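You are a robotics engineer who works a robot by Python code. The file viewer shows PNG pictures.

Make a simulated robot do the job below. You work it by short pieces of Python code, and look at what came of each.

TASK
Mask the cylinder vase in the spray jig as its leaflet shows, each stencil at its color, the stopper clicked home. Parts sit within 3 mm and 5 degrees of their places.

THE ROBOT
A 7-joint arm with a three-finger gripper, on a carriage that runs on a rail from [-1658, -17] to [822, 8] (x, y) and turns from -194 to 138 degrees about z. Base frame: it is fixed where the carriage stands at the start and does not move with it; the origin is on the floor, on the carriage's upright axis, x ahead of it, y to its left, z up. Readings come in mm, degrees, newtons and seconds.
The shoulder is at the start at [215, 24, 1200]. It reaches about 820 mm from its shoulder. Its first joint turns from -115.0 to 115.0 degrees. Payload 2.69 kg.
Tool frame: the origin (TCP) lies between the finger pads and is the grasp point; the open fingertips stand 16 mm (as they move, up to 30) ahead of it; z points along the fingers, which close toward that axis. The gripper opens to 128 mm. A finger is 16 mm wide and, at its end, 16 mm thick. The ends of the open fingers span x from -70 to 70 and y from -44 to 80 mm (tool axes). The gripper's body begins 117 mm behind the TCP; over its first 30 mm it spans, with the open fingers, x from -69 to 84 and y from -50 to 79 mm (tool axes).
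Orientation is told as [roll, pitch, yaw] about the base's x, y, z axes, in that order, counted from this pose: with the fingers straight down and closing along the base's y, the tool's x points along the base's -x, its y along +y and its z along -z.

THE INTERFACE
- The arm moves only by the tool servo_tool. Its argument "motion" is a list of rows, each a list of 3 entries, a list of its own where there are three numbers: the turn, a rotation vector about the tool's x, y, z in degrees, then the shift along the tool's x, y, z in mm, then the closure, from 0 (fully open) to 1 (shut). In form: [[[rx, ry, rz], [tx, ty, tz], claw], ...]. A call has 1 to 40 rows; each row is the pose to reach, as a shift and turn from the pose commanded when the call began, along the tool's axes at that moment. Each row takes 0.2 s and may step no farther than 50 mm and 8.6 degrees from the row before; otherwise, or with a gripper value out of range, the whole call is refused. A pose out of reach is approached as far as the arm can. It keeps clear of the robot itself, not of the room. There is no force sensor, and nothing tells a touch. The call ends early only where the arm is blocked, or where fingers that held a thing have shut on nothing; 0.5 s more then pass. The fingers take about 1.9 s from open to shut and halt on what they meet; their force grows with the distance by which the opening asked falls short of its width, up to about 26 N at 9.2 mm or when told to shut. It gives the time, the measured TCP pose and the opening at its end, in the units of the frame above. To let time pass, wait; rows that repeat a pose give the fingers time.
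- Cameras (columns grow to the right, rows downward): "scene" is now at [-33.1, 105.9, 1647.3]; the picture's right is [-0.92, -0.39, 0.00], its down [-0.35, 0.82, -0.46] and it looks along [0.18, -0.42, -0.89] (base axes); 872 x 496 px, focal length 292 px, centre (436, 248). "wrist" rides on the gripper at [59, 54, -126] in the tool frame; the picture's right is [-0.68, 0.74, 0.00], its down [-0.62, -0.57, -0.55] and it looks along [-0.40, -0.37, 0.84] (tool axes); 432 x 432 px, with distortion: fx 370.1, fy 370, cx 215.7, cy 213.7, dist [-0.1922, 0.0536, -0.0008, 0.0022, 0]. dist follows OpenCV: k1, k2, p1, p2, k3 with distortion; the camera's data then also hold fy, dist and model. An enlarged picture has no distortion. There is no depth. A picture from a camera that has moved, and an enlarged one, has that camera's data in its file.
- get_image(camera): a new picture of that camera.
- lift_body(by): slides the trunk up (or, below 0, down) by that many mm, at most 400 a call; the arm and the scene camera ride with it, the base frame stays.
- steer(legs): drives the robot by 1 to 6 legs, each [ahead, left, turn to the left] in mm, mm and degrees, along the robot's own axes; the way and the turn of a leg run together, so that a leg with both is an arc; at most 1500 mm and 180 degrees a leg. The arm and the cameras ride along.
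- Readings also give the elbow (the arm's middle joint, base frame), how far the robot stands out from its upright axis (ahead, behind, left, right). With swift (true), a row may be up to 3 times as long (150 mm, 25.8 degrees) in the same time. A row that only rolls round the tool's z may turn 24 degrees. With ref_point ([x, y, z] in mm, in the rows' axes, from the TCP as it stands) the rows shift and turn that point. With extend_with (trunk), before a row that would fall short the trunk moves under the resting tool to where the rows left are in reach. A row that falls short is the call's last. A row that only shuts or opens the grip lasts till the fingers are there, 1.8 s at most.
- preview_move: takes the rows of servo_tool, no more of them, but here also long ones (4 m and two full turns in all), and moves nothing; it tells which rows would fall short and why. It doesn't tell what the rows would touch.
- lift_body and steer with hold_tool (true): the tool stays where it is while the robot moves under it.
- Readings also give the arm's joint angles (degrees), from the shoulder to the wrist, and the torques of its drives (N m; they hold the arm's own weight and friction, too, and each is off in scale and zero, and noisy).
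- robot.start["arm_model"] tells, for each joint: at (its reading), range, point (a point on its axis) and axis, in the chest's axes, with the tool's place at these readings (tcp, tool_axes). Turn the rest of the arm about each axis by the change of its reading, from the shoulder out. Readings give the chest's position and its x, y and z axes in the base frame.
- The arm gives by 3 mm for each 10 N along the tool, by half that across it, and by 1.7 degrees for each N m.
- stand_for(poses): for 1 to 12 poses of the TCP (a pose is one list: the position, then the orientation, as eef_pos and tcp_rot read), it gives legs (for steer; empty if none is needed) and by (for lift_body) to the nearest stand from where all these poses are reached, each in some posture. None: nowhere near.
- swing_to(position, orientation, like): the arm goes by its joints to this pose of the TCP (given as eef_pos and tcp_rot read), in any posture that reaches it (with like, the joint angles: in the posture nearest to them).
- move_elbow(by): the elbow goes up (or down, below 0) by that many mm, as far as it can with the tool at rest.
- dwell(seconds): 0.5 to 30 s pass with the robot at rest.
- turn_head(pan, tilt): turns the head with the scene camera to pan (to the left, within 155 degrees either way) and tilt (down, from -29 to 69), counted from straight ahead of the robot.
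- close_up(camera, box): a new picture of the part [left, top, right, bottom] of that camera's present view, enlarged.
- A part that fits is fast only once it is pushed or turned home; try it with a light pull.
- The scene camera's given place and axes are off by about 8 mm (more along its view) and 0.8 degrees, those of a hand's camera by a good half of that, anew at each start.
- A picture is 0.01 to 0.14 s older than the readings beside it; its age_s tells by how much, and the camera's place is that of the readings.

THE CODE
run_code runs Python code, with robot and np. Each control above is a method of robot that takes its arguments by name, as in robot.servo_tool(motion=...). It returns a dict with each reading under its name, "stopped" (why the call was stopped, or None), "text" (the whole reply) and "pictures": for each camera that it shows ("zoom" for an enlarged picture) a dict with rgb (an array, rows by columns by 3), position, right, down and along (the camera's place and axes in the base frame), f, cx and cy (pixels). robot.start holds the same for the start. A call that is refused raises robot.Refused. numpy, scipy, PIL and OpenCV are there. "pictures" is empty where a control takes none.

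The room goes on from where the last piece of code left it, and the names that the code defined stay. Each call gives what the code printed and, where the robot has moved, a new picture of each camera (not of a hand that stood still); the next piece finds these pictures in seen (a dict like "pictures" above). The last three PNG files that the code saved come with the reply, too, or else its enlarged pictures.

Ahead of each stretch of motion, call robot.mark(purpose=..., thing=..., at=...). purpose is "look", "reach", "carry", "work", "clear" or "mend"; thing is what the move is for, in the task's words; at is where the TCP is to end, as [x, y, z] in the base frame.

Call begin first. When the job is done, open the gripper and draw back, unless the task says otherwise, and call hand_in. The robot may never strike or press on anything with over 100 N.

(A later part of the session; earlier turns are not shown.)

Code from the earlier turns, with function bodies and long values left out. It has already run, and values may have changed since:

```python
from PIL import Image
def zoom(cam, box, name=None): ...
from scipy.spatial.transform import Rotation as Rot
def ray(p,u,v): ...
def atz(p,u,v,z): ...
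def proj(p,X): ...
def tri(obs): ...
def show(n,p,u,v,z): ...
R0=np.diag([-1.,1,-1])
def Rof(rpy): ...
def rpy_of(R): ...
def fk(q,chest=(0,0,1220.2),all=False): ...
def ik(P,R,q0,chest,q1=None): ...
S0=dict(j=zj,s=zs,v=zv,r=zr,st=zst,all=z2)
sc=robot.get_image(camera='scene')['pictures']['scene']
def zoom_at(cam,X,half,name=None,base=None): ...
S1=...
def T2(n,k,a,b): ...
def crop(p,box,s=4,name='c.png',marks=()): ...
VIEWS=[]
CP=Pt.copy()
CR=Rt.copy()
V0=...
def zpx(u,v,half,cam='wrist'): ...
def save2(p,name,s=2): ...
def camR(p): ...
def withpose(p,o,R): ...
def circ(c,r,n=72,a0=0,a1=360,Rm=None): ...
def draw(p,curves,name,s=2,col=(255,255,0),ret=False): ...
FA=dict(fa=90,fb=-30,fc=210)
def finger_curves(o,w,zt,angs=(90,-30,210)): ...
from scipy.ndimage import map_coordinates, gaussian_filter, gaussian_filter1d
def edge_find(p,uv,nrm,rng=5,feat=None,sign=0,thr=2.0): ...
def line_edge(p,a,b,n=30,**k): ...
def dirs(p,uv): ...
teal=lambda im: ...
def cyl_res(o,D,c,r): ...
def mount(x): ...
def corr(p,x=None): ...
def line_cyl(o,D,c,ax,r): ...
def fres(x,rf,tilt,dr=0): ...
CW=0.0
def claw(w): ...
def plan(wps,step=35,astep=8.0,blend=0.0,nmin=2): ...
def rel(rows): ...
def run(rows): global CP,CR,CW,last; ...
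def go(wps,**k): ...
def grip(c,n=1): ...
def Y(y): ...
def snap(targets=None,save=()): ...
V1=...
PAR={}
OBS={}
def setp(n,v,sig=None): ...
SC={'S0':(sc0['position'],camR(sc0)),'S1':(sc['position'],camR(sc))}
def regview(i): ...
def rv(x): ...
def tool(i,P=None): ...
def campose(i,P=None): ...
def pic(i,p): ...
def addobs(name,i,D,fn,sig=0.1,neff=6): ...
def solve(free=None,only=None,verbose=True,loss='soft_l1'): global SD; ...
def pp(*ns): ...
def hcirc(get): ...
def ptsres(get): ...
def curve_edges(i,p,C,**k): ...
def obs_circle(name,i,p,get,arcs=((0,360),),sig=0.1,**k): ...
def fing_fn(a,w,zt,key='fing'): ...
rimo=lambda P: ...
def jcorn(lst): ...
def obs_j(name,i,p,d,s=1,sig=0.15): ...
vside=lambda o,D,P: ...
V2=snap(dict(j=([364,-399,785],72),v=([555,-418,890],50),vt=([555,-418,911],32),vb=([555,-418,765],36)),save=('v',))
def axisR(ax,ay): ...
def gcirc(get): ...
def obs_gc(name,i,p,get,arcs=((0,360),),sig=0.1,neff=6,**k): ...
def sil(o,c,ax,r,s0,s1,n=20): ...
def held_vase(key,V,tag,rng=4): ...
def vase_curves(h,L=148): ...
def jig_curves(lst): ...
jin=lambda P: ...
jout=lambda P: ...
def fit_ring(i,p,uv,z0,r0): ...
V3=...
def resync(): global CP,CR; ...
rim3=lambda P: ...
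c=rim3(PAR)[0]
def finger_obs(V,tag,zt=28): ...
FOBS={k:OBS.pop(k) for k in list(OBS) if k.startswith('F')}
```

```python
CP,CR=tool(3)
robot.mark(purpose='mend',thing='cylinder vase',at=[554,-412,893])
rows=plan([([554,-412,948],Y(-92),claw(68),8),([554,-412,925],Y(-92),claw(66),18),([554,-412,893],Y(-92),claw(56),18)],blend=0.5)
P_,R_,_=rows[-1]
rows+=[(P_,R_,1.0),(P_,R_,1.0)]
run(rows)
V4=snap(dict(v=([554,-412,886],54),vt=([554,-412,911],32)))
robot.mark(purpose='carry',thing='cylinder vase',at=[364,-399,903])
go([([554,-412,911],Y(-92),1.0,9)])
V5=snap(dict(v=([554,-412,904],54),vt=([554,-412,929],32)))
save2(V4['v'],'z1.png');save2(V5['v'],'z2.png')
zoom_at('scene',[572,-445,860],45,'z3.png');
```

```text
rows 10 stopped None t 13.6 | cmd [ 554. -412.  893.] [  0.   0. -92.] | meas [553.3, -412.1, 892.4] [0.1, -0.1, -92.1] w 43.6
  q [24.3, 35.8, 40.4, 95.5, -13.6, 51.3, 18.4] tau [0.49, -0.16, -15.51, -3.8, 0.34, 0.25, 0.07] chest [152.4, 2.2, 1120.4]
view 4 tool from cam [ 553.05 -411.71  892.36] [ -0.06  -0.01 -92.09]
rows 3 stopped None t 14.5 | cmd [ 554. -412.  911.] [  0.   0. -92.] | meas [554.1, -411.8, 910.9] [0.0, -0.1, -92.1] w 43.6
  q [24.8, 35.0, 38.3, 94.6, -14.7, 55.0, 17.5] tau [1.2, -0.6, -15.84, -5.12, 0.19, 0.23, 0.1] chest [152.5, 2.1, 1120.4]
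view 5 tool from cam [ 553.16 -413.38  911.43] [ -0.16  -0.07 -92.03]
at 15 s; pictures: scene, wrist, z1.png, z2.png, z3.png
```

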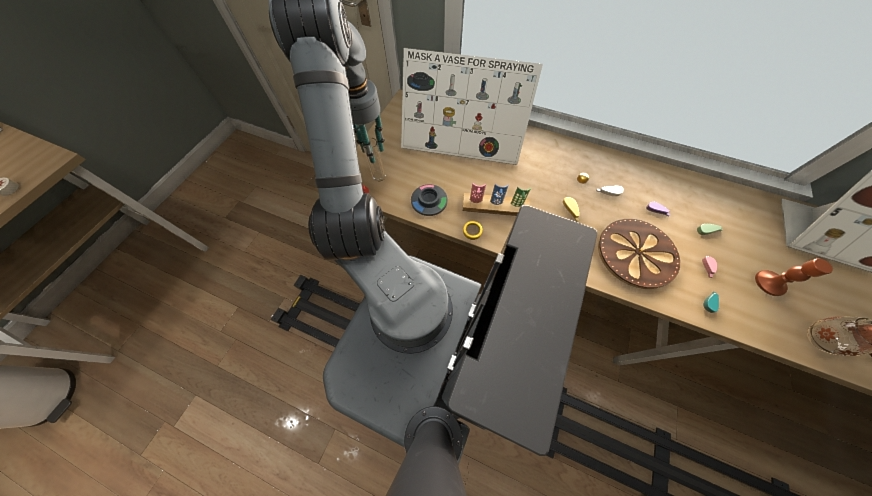

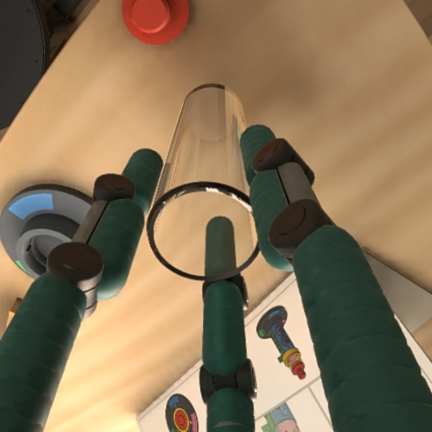

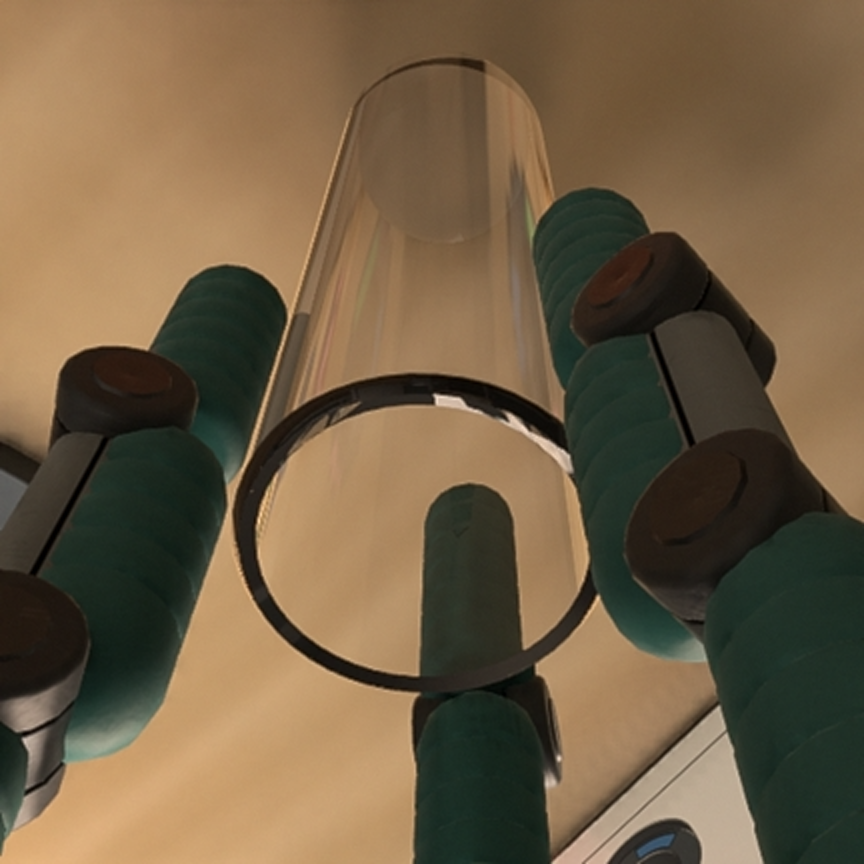

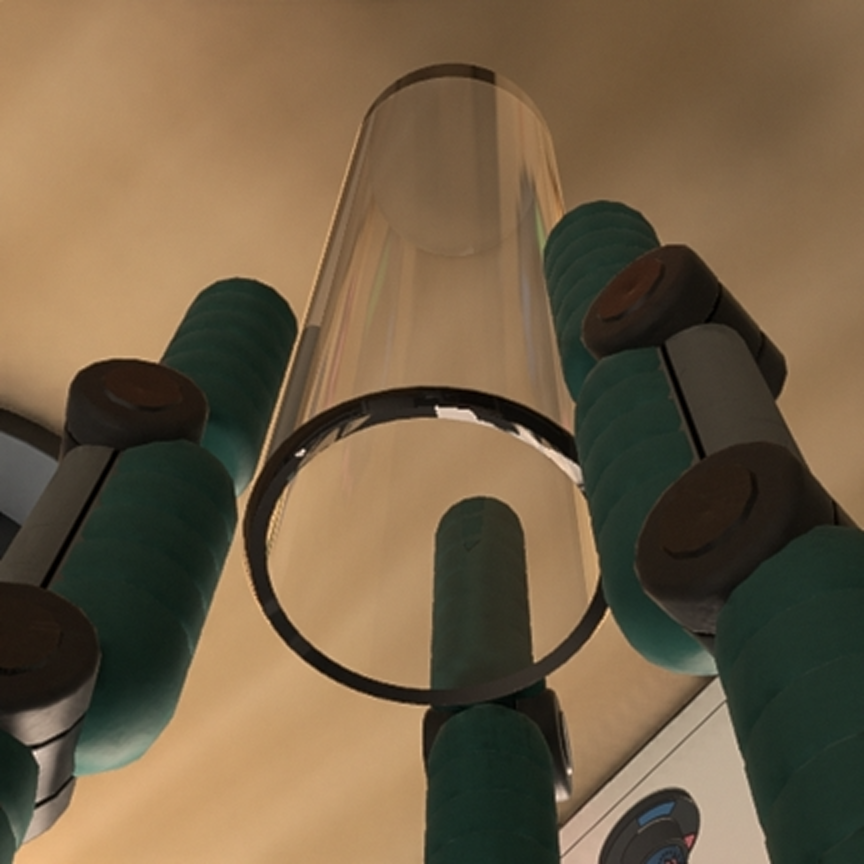

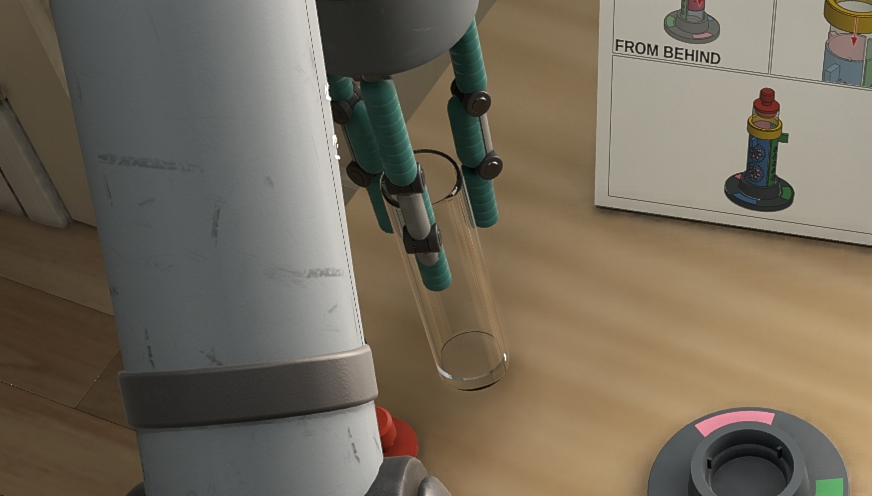

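```python
regview(4);regview(5)
robot.mark(purpose='carry',thing='cylinder vase',at=[364,-399,903])
go([([550,-412,945],Y(-92),1.0,20),([380,-400,948],Y(-103),1.0,32),([364.5,-399.5,932],Y(-103),1.0,15)],blend=0.8)
def szoom(X,half,name=None): return zoom_at('scene',X,half,name,pic('S1',sc))
V6=snap(dict(j=([364,-399,780],68),jh=([364,-399,795],38),v=([364,-399,925],54),vt=([364,-399,951],32),s=([165,-460,830],100),r=([198,-346,775],45)),save=('j','v'))
V6['sc']=szoom([364,-399,800],25,'z3.png');regview(6)
```

```text
rows 10 stopped None t 17.0 | cmd [ 364.5 -399.5  932. ] [   0.    0. -103.] | meas [363.0, -400.1, 932.4] [-0.2, 0.2, -103.1] w 43.6
  q [32.9, 53.1, 22.7, 118.6, -12.1, 45.2, 5.4] tau [0.4, 0.01, -12.6, -4.27, 0.21, 0.3, 0.07] chest [152.5, 1.5, 1119.9]
view 6 tool from cam [ 363.91 -399.51  931.37] [  -0.25    0.16 -103.11]
at 17 s; pictures: scene, wrist, z1.png, z2.png, z3.png
```

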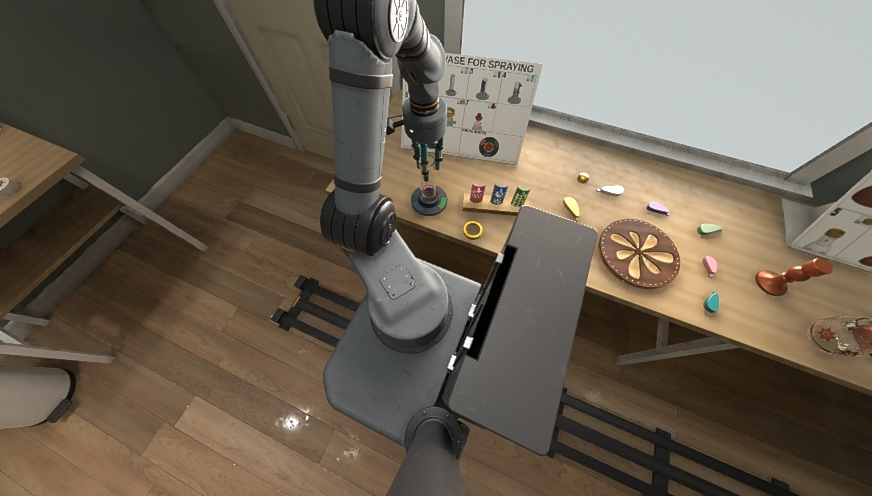

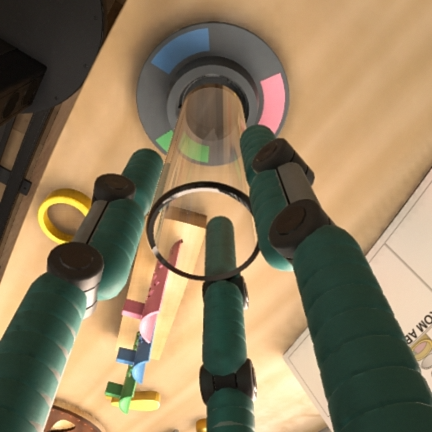

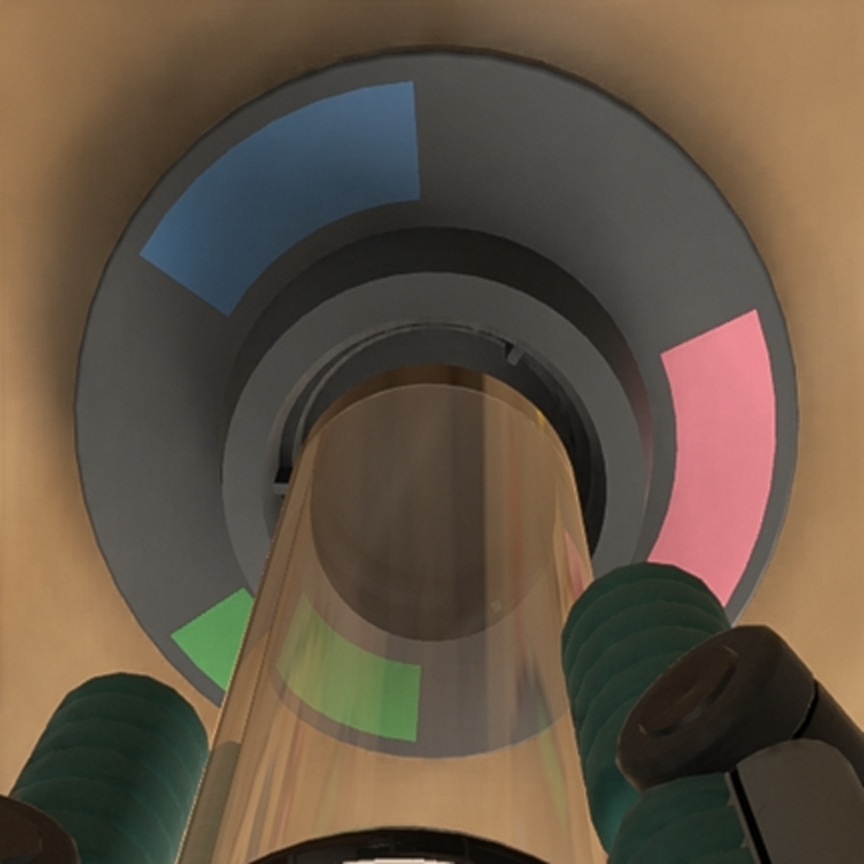

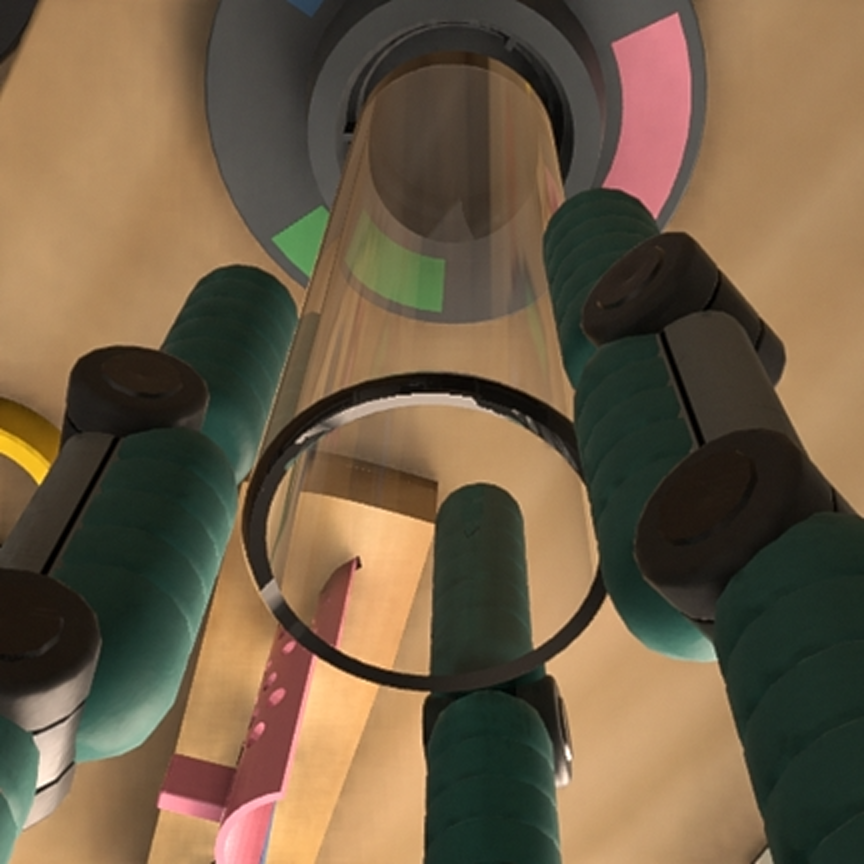

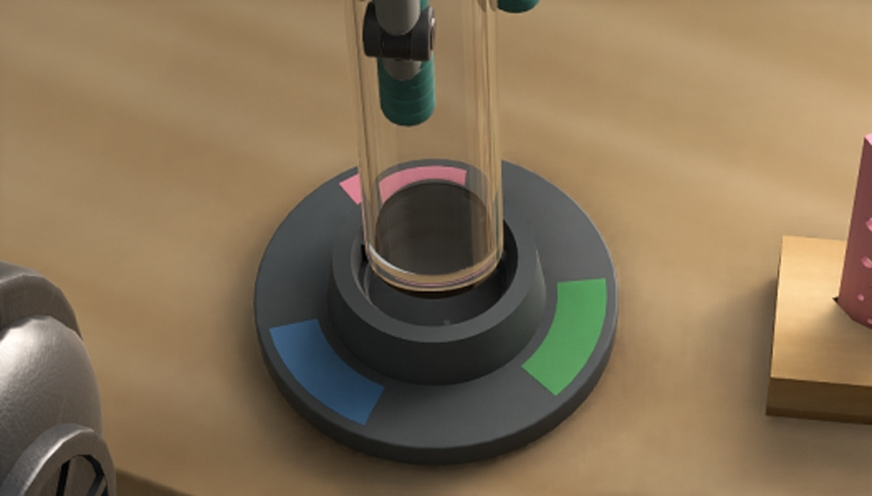

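```python
def regscene(i,p):
    k=f'S{i}x';SC[k]=SC['S1'];setp('d'+k,PAR['dS1'],[.6,.6,1,.05,.05,.05]);return k
def through_vase(o,X,ztop=925):
    # does the line of sight cross the vase?
    t=np.linspace(0,1,400)[:,None,None];Q=X[None]+(o-X[None])*t*np.minimum(1,200/np.linalg.norm(o-X,axis=1))[None,:,None]
    return ((np.hypot(Q[...,0]-PAR['jig'][0],Q[...,1]-PAR['jig'][1])<24)&(Q[...,2]<ztop)).any(0)
def sample(p,uv): 
    im=p['rgb'].astype(float);return np.stack([map_coordinates(im[...,c],[uv[:,1]-.5,uv[:,0]-.5],order=1,mode='nearest') for c in range(3)],1)
def iscol(c,k):
    r,g,b=c.T
    return [(b>r*1.3)&(b>g*1.1),(g>r*1.25)&(g>b*1.3),(r>g*1.35)&(b>g*0.98)][k]
def isgray(c): return (c.max(1)-c.min(1))<0.2*c.max(1)+2
def obs_jig(tag,i,p,rng=4,ztop=925,key='jig',hub=True):
    x,y,z,a=PAR[key];ri,ro,h=PAR['jp'];q=pic(i,p);o=q['position'];Ds=[];T=[]
    for k in range(3):
        A=a+120*k
        def radl(s): t=np.radians(A+s*h);r=np.linspace(ri+2,ro-2,8);return np.c_[x+r*np.cos(t),y+r*np.sin(t),z+0*r]
        cen=proj(q,[x+48*np.cos(np.radians(A)),y+48*np.sin(np.radians(A)),z])
        for ty,C in enumerate([circ([x,y,z],ri,10,A-h+3,A+h-3),circ([x,y,z],ro,12,A-h+3,A+h-3),radl(-1),radl(1)]):
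            uv=proj(q,C);t=np.gradient(uv,axis=0);t/=np.linalg.norm(t,axis=1)[:,None];n=np.c_[-t[:,1],t[:,0]]
            if ((cen-uv)*n).sum(1)[len(n)//2]<0:n=-n
            e,ok=edge_find(p,uv,n,rng=rng)
            ok&=iscol(sample(p,e+3.5*n),k)&isgray(sample(p,e-3.5*n))&~through_vase(o,C,ztop)
            tt=(PAR['jh'][0]-z)/(o[2]-z);Hh=C+(o-C)*tt;ok&=np.hypot(Hh[:,0]-x,Hh[:,1]-y)>34.5
            Ds.append(dirs(p,e)[ok]);T+=[(k,ty)]*int(ok.sum())
    D=np.vstack(Ds);T=np.array(T)
    def fn(o,D,P):
        x,y,z,a=P[key];ri,ro,h=P['jp'];X=o+D*((z-o[2])/D[:,2])[:,None];dx,dy=X[:,0]-x,X[:,1]-y;r=np.hypot(dx,dy)
        t=np.radians(a+120*T[:,0]+np.where(T[:,1]==2,-h,h))
        return np.where(T[:,1]==0,r-ri,np.where(T[:,1]==1,r-ro,-dx*np.sin(t)+dy*np.cos(t)))
    addobs('j'+tag,i,D,fn,0.1 if not isinstance(i,str) else 0.2,12);return len(D)
obs_j('j6',6,V6['j'],{(0,1,1):(139,254),(0,1,0):(230,317),(0,-1,1):(413,81),(0,-1,0):(420,199),(2,1,1):(756,310),(2,1,0):(661,354),(1,-1,1):(170,636)},2)
for k in ('jin0','jin3','jout3'): OBS.pop(k,None)
solve(verbose=False)
s6=regscene(6,V6['sc'])
print(obs_jig('0',0,V0['j'],ztop=0),obs_jig('1',1,V1['j'],ztop=0),obs_jig('3',3,V3['j'],ztop=0),obs_jig('2',2,V2['j'],ztop=0),obs_jig('6',6,V6['j'],ztop=955),obs_jig('S6',s6,V6['sc'],ztop=955),obs_jig('S0','S0',S0['j'],ztop=0),obs_jig('S1','S1',S1['j'],ztop=0))
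obs_circle('jin0',0,V0['j'],jin,rng=2);obs_circle('jout6',6,V6['j'],jout,arcs=((-30,100),),rng=3);obs_circle('jout3',3,V3['j'],jout,arcs=((0,90),),rng=3)
setp('hv6',[1,1,-19,-1,-.4],[3,3,5,3,3])
for rg in (5,2):
    held_vase('hv6',V6,'6',rg);solve(free=['hv6'],only=lambda k,v:k.startswith('hv') and k[3]=='6',verbose=False)
bot6=lambda P:(P['hv6'][:3]+P['vL'][0]*axisR(*P['hv6'][3:])[:,2],P['vr'][0],axisR(*P['hv6'][3:]))
addobs('hvb6','T',dirs(V6['j'],np.array([(330,408),(380,376),(440,364),(500,379),(545,412)])/2),gcirc(bot6),0.2,3)
vb=lambda key:(lambda P:(np.r_[P[key][:2],P['vase'][2]-P['vL'][0]],P['vr'][0]))
addobs('vb3',3,dirs(V3['v'],np.array([(280,84),(375,50),(470,80)])/2),hcirc(vb('vase3')),0.2,2)
addobs('vb0',0,dirs(V0['v'],np.array([(420,20),(490,38),(350,41)])/2),hcirc(vb('vase')),0.4,2)
def inworld(i,get):
    def g(P):
        c,r,Rm=get(P);p,R=tool(i,P);return p+R@c,r,R@Rm
    return g
solve(verbose=False)
wb=inworld(6,bot6);c,r,Rm=wb(PAR)
for n,L in enumerate(sil(campose(s6)[0],c,Rm[:,2],r,-5,-40)):
    addobs(f'svs6{n}',s6,dirs(V6['sc'],curve_edges(s6,V6['sc'],L,rng=4)),lambda o,D,P:line_cyl(o,D,wb(P)[0],wb(P)[2][:,2],P['vr'][0]),0.2,2)
addobs('svb6',s6,dirs(V6['sc'],[(433,298),(400,291),(466,291)]),gcirc(wb),0.4,2)
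solve();pp('xm','vr','vL','jig','jp','jh','hv6','d6')
c,r,Rm=wb(PAR);print('bottom',c,'axis',np.degrees(Rm[:,2]),'need',PAR['jig'][:2]-c[:2],'tool',tool(6)[0],rpy_of(tool(6)[1]))
JC=lambda:jig_curves([(PAR['jh'][0],PAR['jh'][1]),(PAR['jh'][0],PAR['jh'][2])])
draw(pic(6,V6['j']),[circ(c,r,Rm=Rm)]+JC(),'z1.png');draw(pic(s6,V6['sc']),[circ(c,r,Rm=Rm)]+JC(),'z2.png',s=1)
V6['s']=zpx(150,310,110);V6['s1']=zpx(140,315,36);V6['s2']=zpx(128,380,40);V6['r']=zpx(66,216,36)
save2(V6['jh'],'z3.png')
```

```text
92 56 56 39 79 82 96 96
cost 90.4 {'rim0': 0.27, 'hvr6': 0.2, 'hvs61': 0.32, 'hvb6': 0.21, 'svs60': 0.32}
  xm [-2.63  3.14  0.55 -0.18  0.53 -0.16] +- [0.36 0.36 2.56 0.05 0.06 0.02]
  vr [21.92 20.3 ] +- [ 0.08 50.  ]
  vL [147.8] +- [0.67]
  jig [ 363.46 -399.38  775.2    63.7 ] +- [0.82 0.48 2.71 0.06]
  jp [39.83 55.89 26.09] +- [0.13 0.17 0.02]
  jh [794.79  26.88  32.92] +- [2.69 0.09 0.11]
  hv6 [  1.05   1.08 -18.74  -0.69  -0.3 ] +- [0.4  0.41 2.57 0.08 0.08]
  d6 [ 0.21  0.42 -0.19 -0.01 -0.    0.  ] +- [0.52 0.35 0.33 0.08 0.08 0.07]
bottom [ 363.4  -399.68  802.64] axis [ -0.63  -0.39 -57.29] need [0.06 0.31] tool [ 363.66 -399.39  931.69] [  -0.22    0.17 -103.1 ]
at 17 s; pictures: z1.png, z2.png, z3.png
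```

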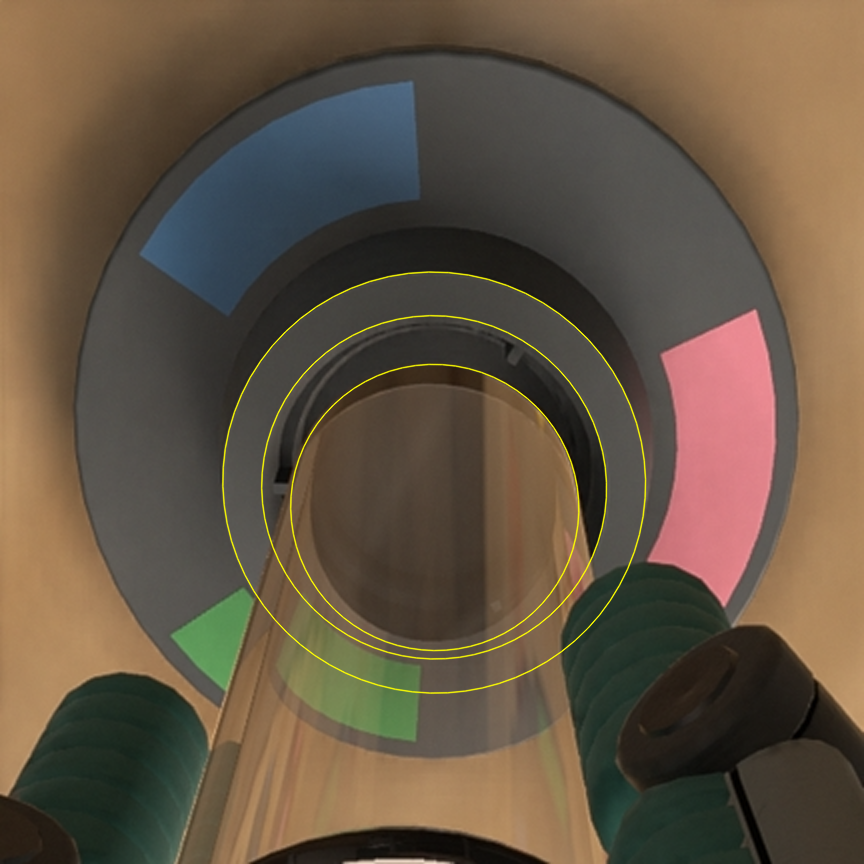

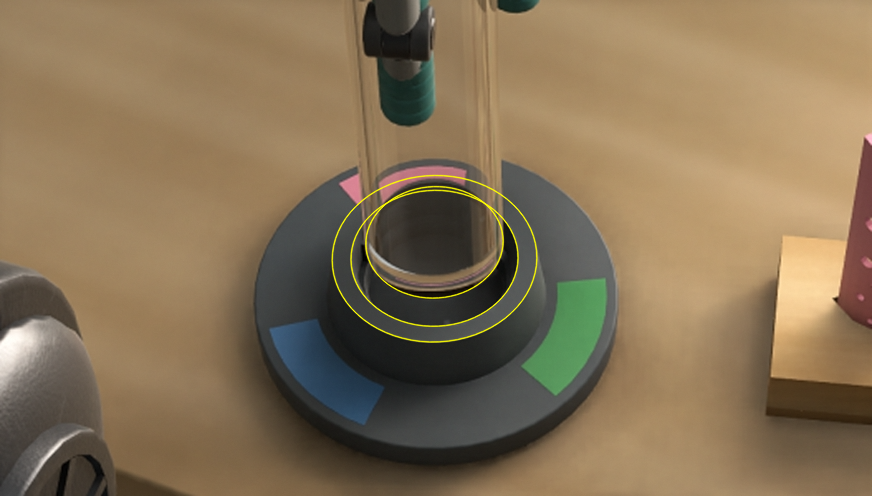

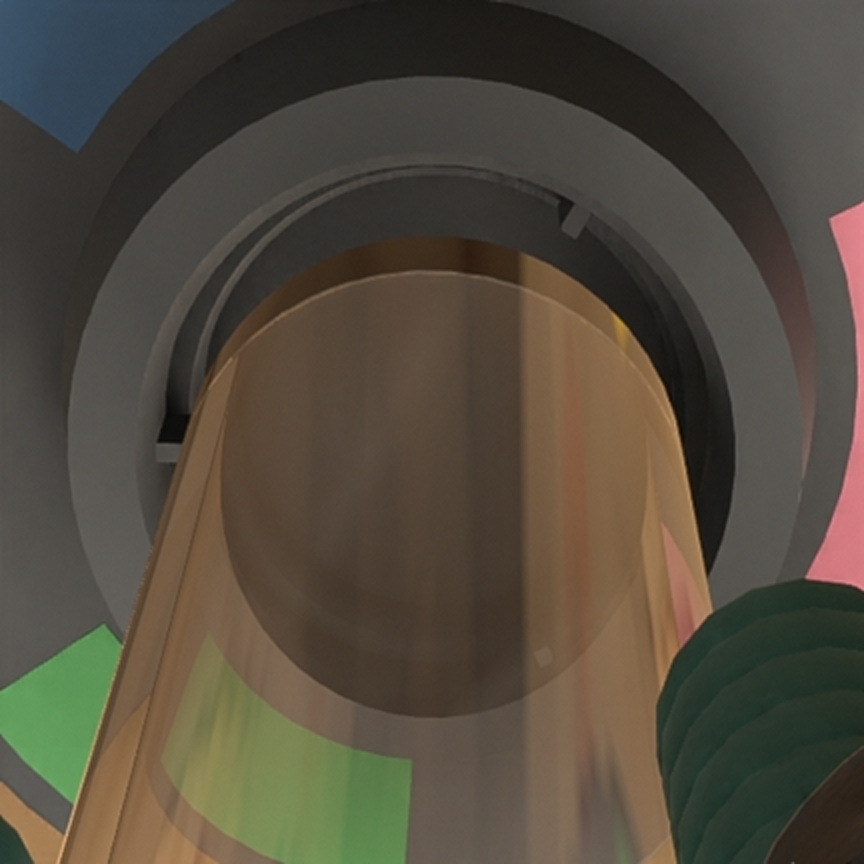

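```python
robot.mark(purpose='carry',thing='cylinder vase',at=[364.5,-399.2,903])
go([(CP+[0.1,0.3,-17],CR,1.0,8)])
V7=snap(dict(j=([364,-399,780],68),jh=([364,-399,795],38),v=([364,-399,908],54),vt=([364,-399,934],32)),save=('jh',))
V7['sc']=szoom([364,-399,800],25,'z3.png');regview(7)
def local(i,extra=(),pre=()):
    solve(free=[f'd{i}',*extra],only=lambda k,v:v[0]==i or any(k.startswith(p) for p in pre),verbose=False)
for rg in (8,3): obs_jig('7',7,V7['j'],rng=rg,ztop=940);local(7)
setp('hv7',PAR['hv6'],[3,3,5,3,3])
for rg in (5,2):
    held_vase('hv7',V7,'7',rg);solve(free=['hv7'],only=lambda k,v:k.startswith('hv') and k[3]=='7',verbose=False)
pp('hv7');print(tool(7)[0],rpy_of(tool(7)[1]),inworld(7,bot6)(PAR)[0])
```

```text
rows 4 stopped None t 18.0 | cmd [ 364.6 -399.2  915. ] [   0.    0. -103.] | meas [362.5, -400.7, 914.4] [-0.2, 0.1, -103.1] w 43.6
  q [32.3, 53.8, 25.3, 119.3, -11.0, 41.2, 6.4] tau [0.54, -0.11, -12.74, -4.22, 0.19, 0.25, 0.09] chest [152.5, 1.6, 1119.9]
view 7 tool from cam [ 364.84 -400.6   915.45] [  -0.17    0.11 -102.99]
  hv7 [  1.06   0.99 -18.64  -0.87  -0.4 ] +- [0.1  0.15 0.21 0.13 0.1 ]
[ 363.03 -399.66  915.08] [  -0.23    0.16 -103.06] [ 362.73 -399.98  786.03]
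at 18 s; pictures: scene, wrist, z1.png, z3.png
```

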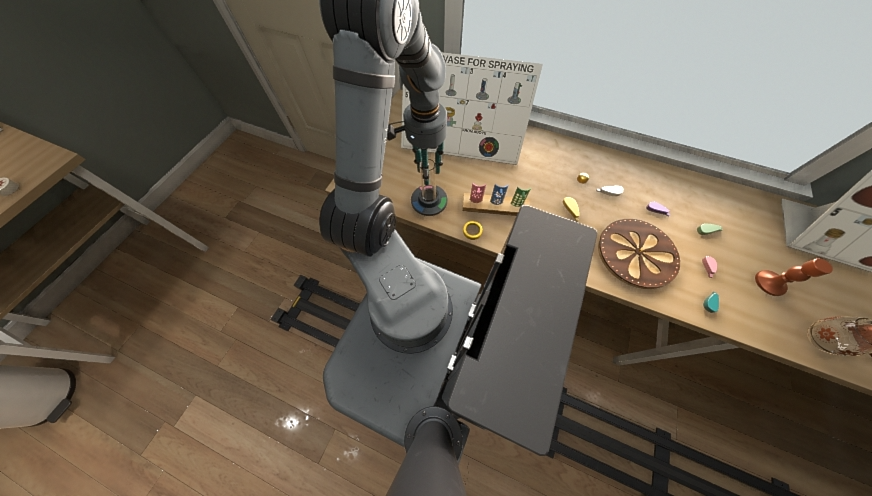

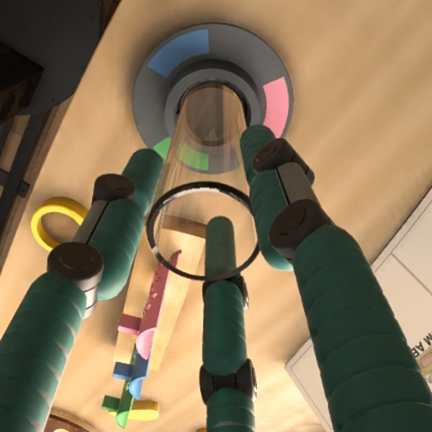

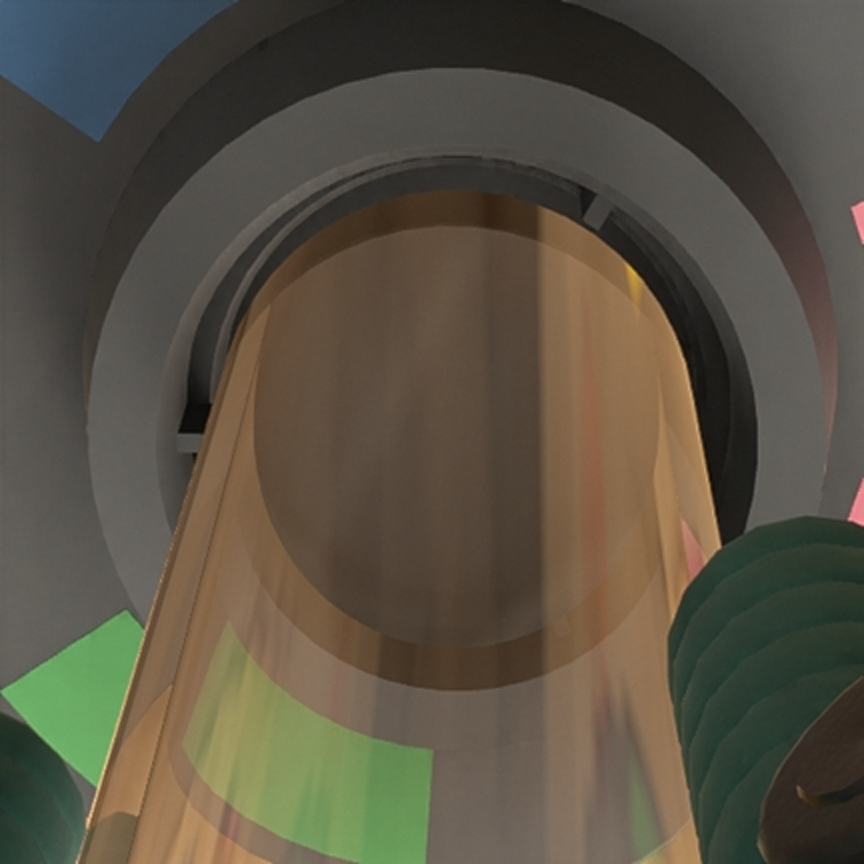

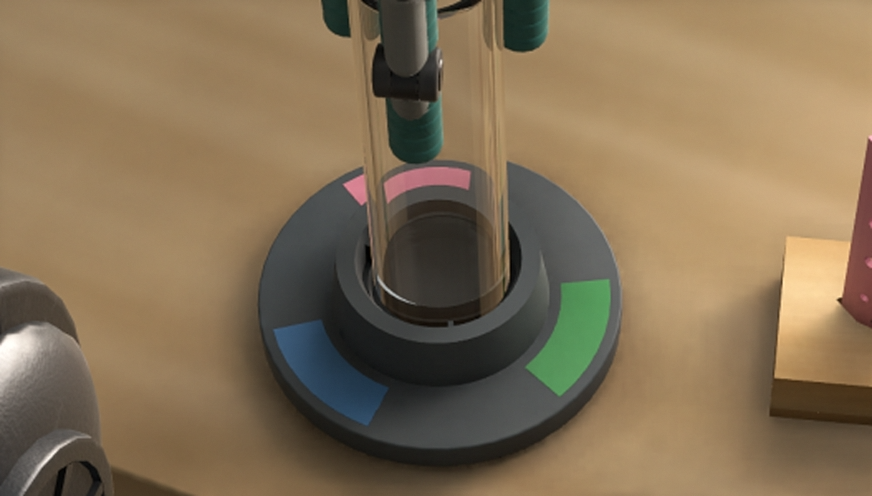

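```python
go([(CP+[0.7,0.6,-3],CR,1.0,5),(CP+[0.7,0.6,-13],CR,1.0,5)])
V8=snap(dict(j=([364,-399,780],68),jh=([364,-399,795],38),v=([364,-399,896],54),vt=([364,-399,922],32)),save=('jh',))
V8['sc']=szoom([364,-399,800],25,'z3.png');regview(8)
for rg in (8,3): obs_jig('8',8,V8['j'],rng=rg,ztop=930);local(8)
setp('hv8',PAR['hv6'],[3,3,5,3,3])
for rg in (8,5,2):
    held_vase('hv8',V8,'8',rg);solve(free=['hv8'],only=lambda k,v:k.startswith('hv') and k[3]=='8',verbose=False)
bot8=lambda P:(P['hv8'][:3]+P['vL'][0]*axisR(*P['hv8'][3:])[:,2],P['vr'][0],axisR(*P['hv8'][3:]))
pp('hv8');print(tool(8)[0],rpy_of(tool(8)[1]),inworld(8,bot8)(PAR)[0])
```

```text
rows 4 stopped None t 19.0 | cmd [ 365.3 -398.6  902. ] [   0.    0. -103.] | meas [364.1, -399.0, 906.2] [-0.1, -0.1, -103.1] w 43.6
  q [31.8, 54.4, 26.8, 120.0, -10.2, 38.5, 7.1] tau [0.64, -0.02, -10.57, -1.62, 0.43, 0.47, 0.03] chest [152.1, 2.0, 1120.0]
view 8 tool from cam [ 364.91 -397.82  904.98] [  -0.13   -0.05 -103.04]
  hv8 [  1.15   1.02 -18.79  -0.7   -0.3 ] +- [0.1  0.14 0.21 0.14 0.1 ]
[ 363.9  -398.44  905.37] [  -0.16   -0.09 -103.07] [ 363.61 -399.24  776.37]
at 19 s; pictures: scene, wrist, z1.png, z3.png
```

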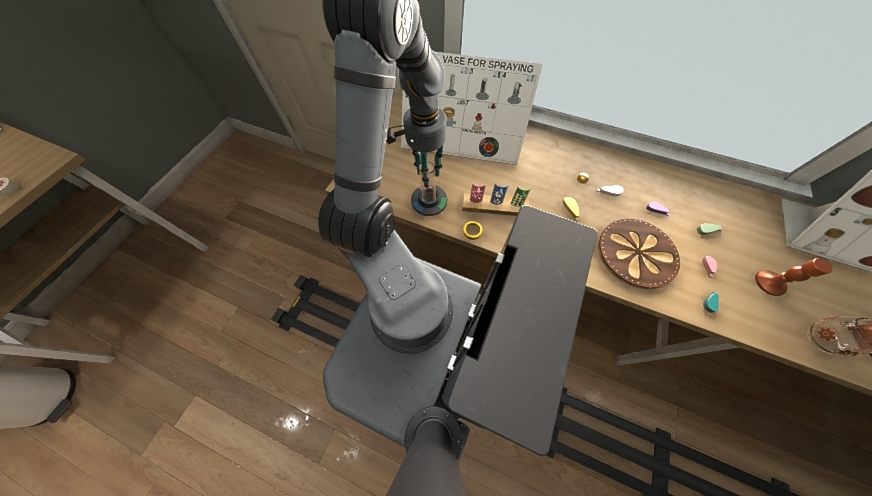

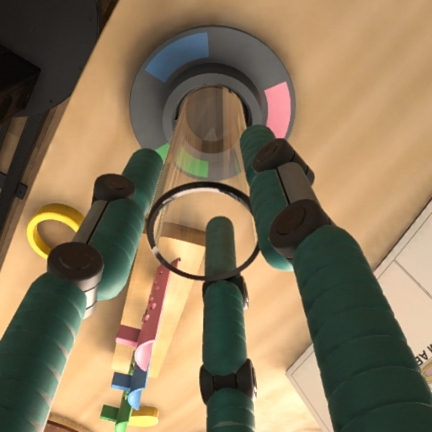

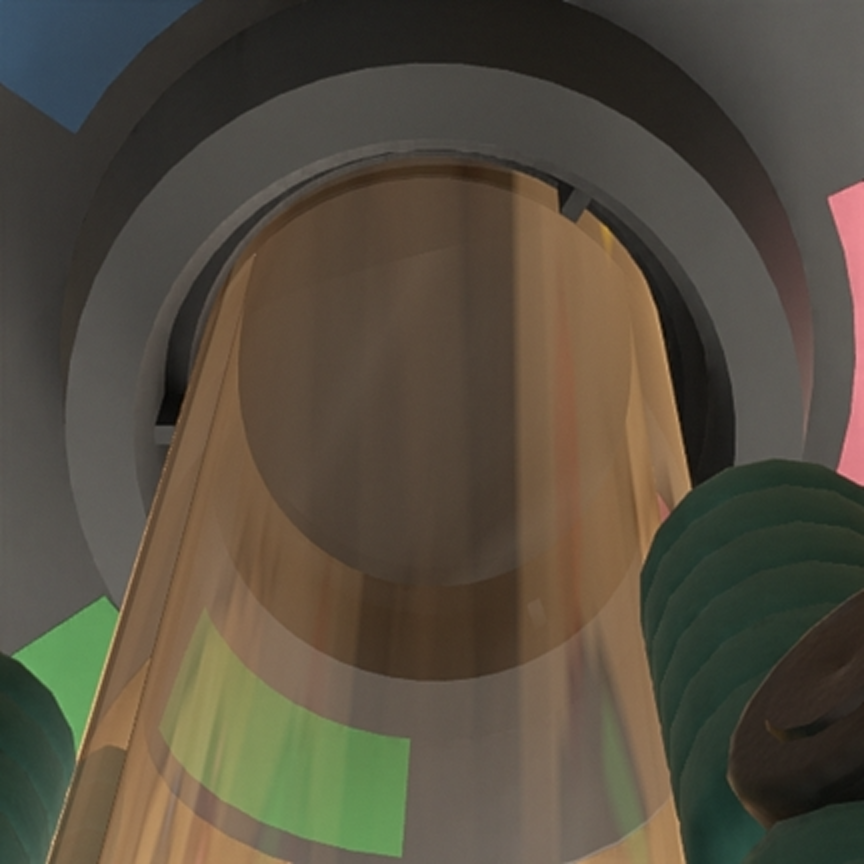

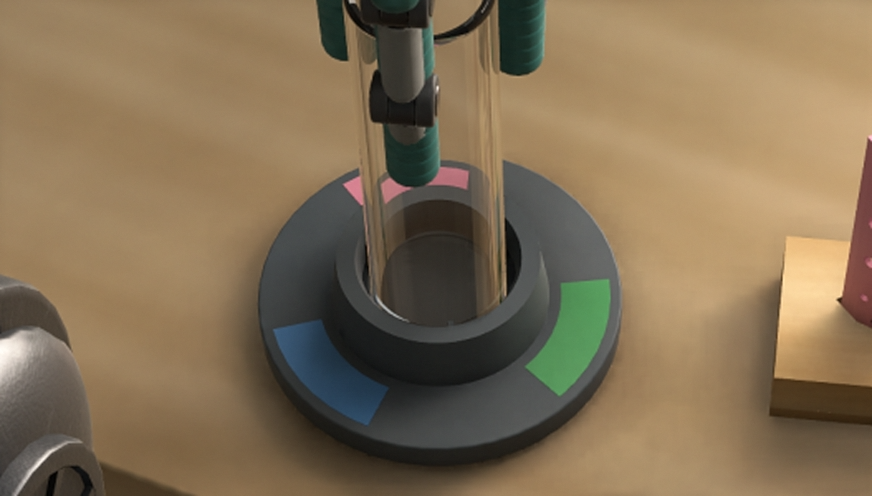

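```python
save2(V6['s1'],'z1.png');save2(V6['s2'],'z2.png')
V8['r']=zpx(56,233,36);V8['s1']=zpx(135,345,36);V8['s2']=zpx(122,398,34)
S1['b']=szoom([160,-458,835],18,'z3.png')
```

```text
at 19 s; pictures: z1.png, z2.png, z3.png
```

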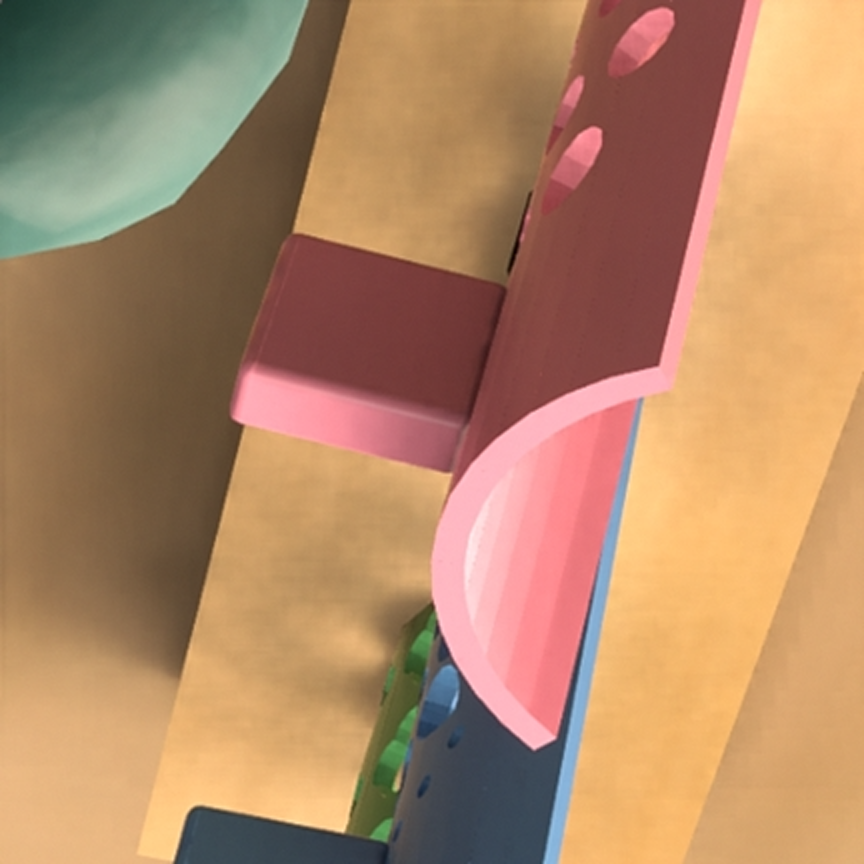

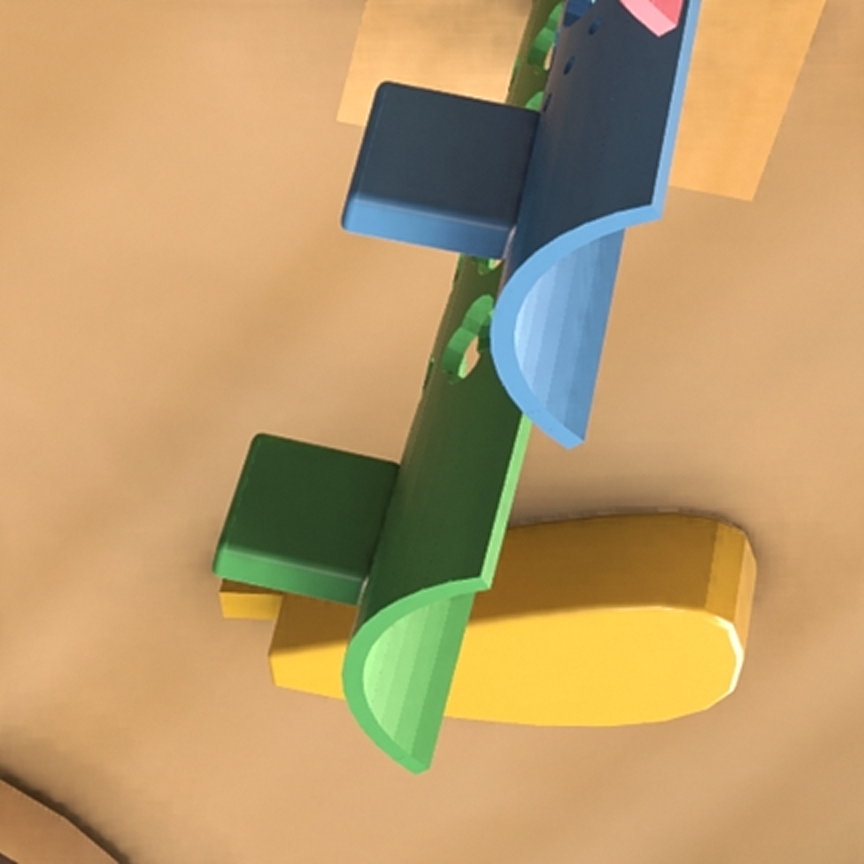

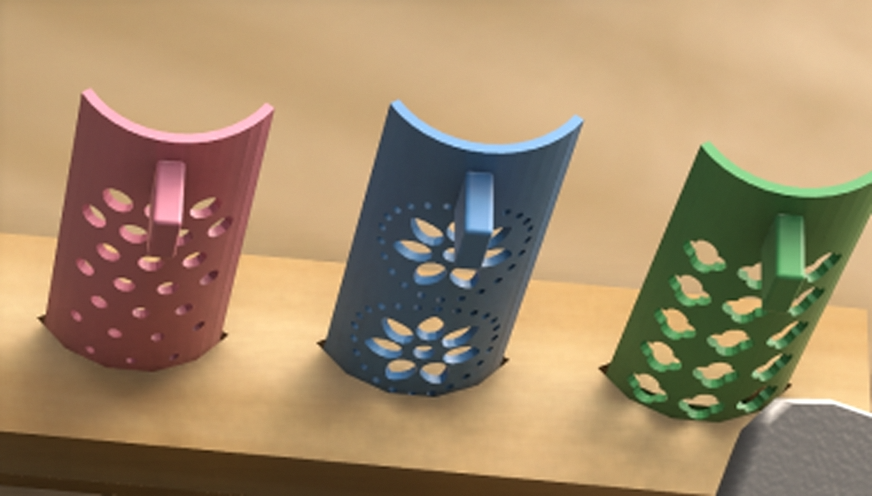

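```python
setp('sd',[22.5,25,55,42,3,14,32,100],[3,3,5,5,1,6,8,10])
for k,xy in dict(P=(232,-460),B=(168,-480),G=(104,-497)).items(): setp('s'+k,[*xy,865,0,0,107],[50,50,50,3,3,20])
def sframe(x): return x[:3],Rot.from_euler('xyz',x[3:],degrees=True).as_matrix()
def spt(n,P):
    ri,ro,h,tr,th,t0,t1,L=P['sd'];s=1 if n[-1]=='+' else -1;n=n[:-1];c,sn=np.cos(np.radians(h)),np.sin(np.radians(h))*s
    rr=np.sqrt(ro*ro-th*th)
    return dict(o=[ro*c,ro*sn,0],i=[ri*c,ri*sn,0],O=[ro*c,ro*sn,-L],I=[ri*c,ri*sn,-L],tt=[tr,s*th,-t0],tb=[tr,s*th,-t1],rt=[rr,s*th,-t0],rb=[rr,s*th,-t1])[n]
def obs_s(name,i,p,key,d,s=2,sig=0.15):
    def get(P):
        c,R=sframe(P[key]);return c+np.array([spt(n,P) for n in d])@R.T
    addobs(name,i,dirs(p,np.array(list(d.values()))/s),ptsres(get),sig,99)
def obs_sl(name,i,p,key,n,a,b,s=2,sig=0.1,refine=True,rng=2):
    e=line_edge(p,np.array(a)/s,np.array(b)/s,n=16,rng=rng) if refine else np.array([a,b])/s
    def fn(o,D,P):
        c,R=sframe(P[key])
        if n=='sil': return line_cyl(o,D,c,R[:,2],P['sd'][1])
        m=np.cross(D,R[:,2]);m/=np.linalg.norm(m,axis=1)[:,None];return m@(c+R@np.array(spt(n,P))-o)
    addobs(name,i,dirs(p,e),fn,sig,3)
obs_s('sP6',6,V6['s1'],'sP',{'o-':(660,367),'i-':(672,389),'o+':(536,750),'i+':(557,738),'tb-':(290,232),'tt+':(228,421),'tt-':(243,363),'rb-':(508,287),'rt-':(470,418)})
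obs_s('sB6',6,V6['s2'],'sB',{'o-':(652,205),'i-':(661,220),'o+':(571,449),'i+':(585,441),'tb-':(381,80),'tt+':(340,230),'tt-':(349,195),'rb-':(540,111)})
obs_s('sG6',6,V6['s2'],'sG',{'o-':(481,576),'i-':(489,589),'o+':(417,774),'i+':(430,768),'tb-':(256,432),'tt+':(212,574),'rb-':(400,464)})
obs_sl('sP6l',6,V6['s1'],'sP','i-',(676,372),(760,10));obs_sl('sB6l',6,V6['s2'],'sB','i-',(668,180),(698,10));obs_sl('sG6l',6,V6['s2'],'sG','i-',(506,515),(528,430))
s8=regscene(8,V8['sc']);obs_jig('S8',s8,V8['sc'],ztop=930)
obs_s('sPs',s8,S1['b'],'sP',{'o-':(82,95),'i-':(89,88),'i+':(268,103),'o+':(274,110)},1,.3)
obs_s('sBs',s8,S1['b'],'sB',{'o-':(391,106),'i-':(398,100),'i+':(578,115),'o+':(583,123)},1,.3)
obs_s('sGs',s8,S1['b'],'sG',{'o-':(701,148),'i-':(707,142)},1,.3)
obs_s('sGs1','S1',S1['s'],'sG',{'o-':(618,156),'i-':(622,152),'i+':(738,163),'o+':(742,168)},1,.4)
obs_sl('sPsl',s8,S1['b'],'sP','o-',(80,105),(47,315),1,.2);obs_sl('sBsl',s8,S1['b'],'sB','o-',(388,116),(328,340),1,.2);obs_sl('sGsl',s8,S1['b'],'sG','o-',(697,158),(610,365),1,.2)
obs_s('sP0',0,V0['s'],'sP',{'o-':(303,473),'i-':(306,480),'o+':(259,563),'i+':(266,560)},2,.3)
obs_s('sB0',0,V0['s'],'sB',{'o-':(251,616),'o+':(209,692)},2,.4);obs_s('sG0',0,V0['s'],'sG',{'o-':(169,734),'o+':(134,799)},2,.4)
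for k in [k for k in OBS if k.startswith('hv') and k[3] in '278']: OBS.pop(k)
for k in ('hv','hv7','hv8'): PAR.pop(k)
import time;t0=time.time()
solve(free=['sd','sP','sB','sG'],only=lambda k,v:k[:2] in('sP','sB','sG'),verbose=False)
solve();pp('xm','sd','sP','sB','sG','jig','jh');print(time.time()-t0)
```

```text
cost 106.0 {'rim0': 0.26, 'rimS0': 0.22, 'hvr6': 0.2, 'hvs61': 0.32, 'hvb6': 0.22, 'svs60': 0.33, 'sPs': 0.24, 'sBs': 0.24, 'sGs': 0.23, 'sGs1': 0.21}
  xm [-2.63  3.12  0.76 -0.17  0.52 -0.16] +- [0.36 0.36 2.96 0.05 0.05 0.02]
  sd [ 22.15  24.32  57.03  39.92   2.97   6.94  19.35 100.  ] +- [ 0.17  0.2   0.51  0.27  0.11  0.12  0.14 10.  ]
  sP [ 224.22 -456.28  873.71    0.13    2.41  107.2 ] +- [0.92 0.57 3.02 0.16 0.21 0.17]
  sB [ 163.18 -479.48  872.69   -0.2    -0.06  107.14] +- [1.06 0.63 3.02 0.18 0.27 0.18]
  sG [  99.72 -494.41  873.43   -0.39    2.4   107.03] +- [1.2  0.67 3.02 0.19 0.3  0.18]
  jig [ 363.91 -399.53  775.53   63.72] +- [0.63 0.42 3.05 0.05]
  jh [795.09  26.83  32.87] +- [3.04 0.08 0.09]
2.9083995819091797
at 19 s; pictures: none, as the robot has not moved
```

```python
def tipz(V,k,rho=3.0):
    a=FA[k];u=np.array([np.cos(np.radians(a)),np.sin(np.radians(a)),0]);c=(V['w']/2+8)*u;o,R=campose('T')
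    v=(o-c)*[1,1,0];d=np.linalg.norm(v);v/=d
    z0=14 if V['w']>120 else 27
    uv=proj(pic('T',V[k]),[c+8*v+[0,0,z0],c+8*v+[0,0,z0+1]]);n=uv[1]-uv[0];n/=np.linalg.norm(n)
    e,ok=edge_find(V[k],uv[:1],n[None],rng=25,feat=teal);D=(dirs(V[k],e)@R.T)[0];th=np.arctan2(np.hypot(D[0],D[1]),D[2])
    return o[2]+((d-(8-rho))*np.cos(th)-rho)/np.sin(th)+rho
for rho in (3,5):
  for V in (V0,V1,V2,V3): print(rho,V['w'],np.array([tipz(V,k,rho) for k in FA]))
G=39.0
def Rz(a): return Rot.from_euler('z',a,degrees=True).as_matrix()
def tab_grasp(key,finger,dz):
    c,R=sframe(PAR[key]);return c+R@np.array([G,0,dz]),R@Rz({'A':-90,'B':-210}[finger])@R0
Pg,Rg=tab_grasp('sB','B',7);Ph,_=tab_grasp('sB','B',42);print(Pg,rpy_of(Rg))
robot.mark(purpose='clear',thing='cylinder vase',at=[364,-399,965])
run([(CP+[-0.5,-0.5,3],CR,claw(50)),(CP+[-0.5,-0.5,3],CR,claw(62))])
robot.mark(purpose='reach',thing='blue stencil',at=Pg.tolist())
go([([364,-399,975],CR,claw(62),28),([290,-414,972],CR,claw(45),36),([Ph[0]+15,Ph[1]+3,935],Rg,claw(28),36),(Ph,Rg,claw(28),20)],blend=0.5)
V9=snap(dict(b=(PAR['sB'][:3]+[-6,20,-25],45),bt=(PAR['sB'][:3]+[-7,24,-3],26),g=(PAR['sG'][:3]+[-6,20,-25],50),p=(PAR['sP'][:3]+[-6,20,-25],50),r=([198,-346,775],45)),save=('b','bt'))
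V9['sc']=szoom([160,-458,850],22,'z3.png');regview(9)
```

```text
3 128.2 [13.63 14.04 13.93]
3 71.8 [26.32 26.85 26.73]
3 44.2 [27.58 28.24 31.04]
3 32.3 [27.82 27.98 27.63]
5 128.2 [15.27 15.48 15.08]
5 71.8 [28.   28.4  28.05]
5 44.2 [29.22 29.8  32.45]
5 32.3 [29.45 29.54 29.05]
[ 151.67 -442.22  879.72] [   0.15    0.15 -102.86]
rows 2 stopped None t 19.7 | cmd [ 364.8 -399.1  905. ] [   0.    0. -103.] | meas [364.9, -398.6, 905.5] [-0.1, -0.2, -103.2] w 61.4
  q [31.7, 54.4, 26.6, 120.1, -10.2, 38.6, 7.1] tau [0.28, 0.23, -12.53, -3.1, 0.16, 0.23, 0.2] chest [152.4, 1.8, 1119.8]
rows 11 stopped None t 22.4 | cmd [ 151.56 -442.29  914.72] [   0.15    0.15 -102.86] | meas [151.4, -442.4, 915.7] [0.1, 0.3, -102.9] w 28.5
  q [56.7, 58.3, 29.3, 111.5, -11.8, 45.9, -24.3] tau [0.09, 0.45, -13.49, -3.13, 0.22, 0.19, 0.11] chest [152.5, 1.7, 1119.9]
view 9 tool from cam [ 152.02 -441.73  914.97] [   0.17    0.26 -102.91]
at 22 s; pictures: scene, wrist, z1.png, z2.png, z3.png
```

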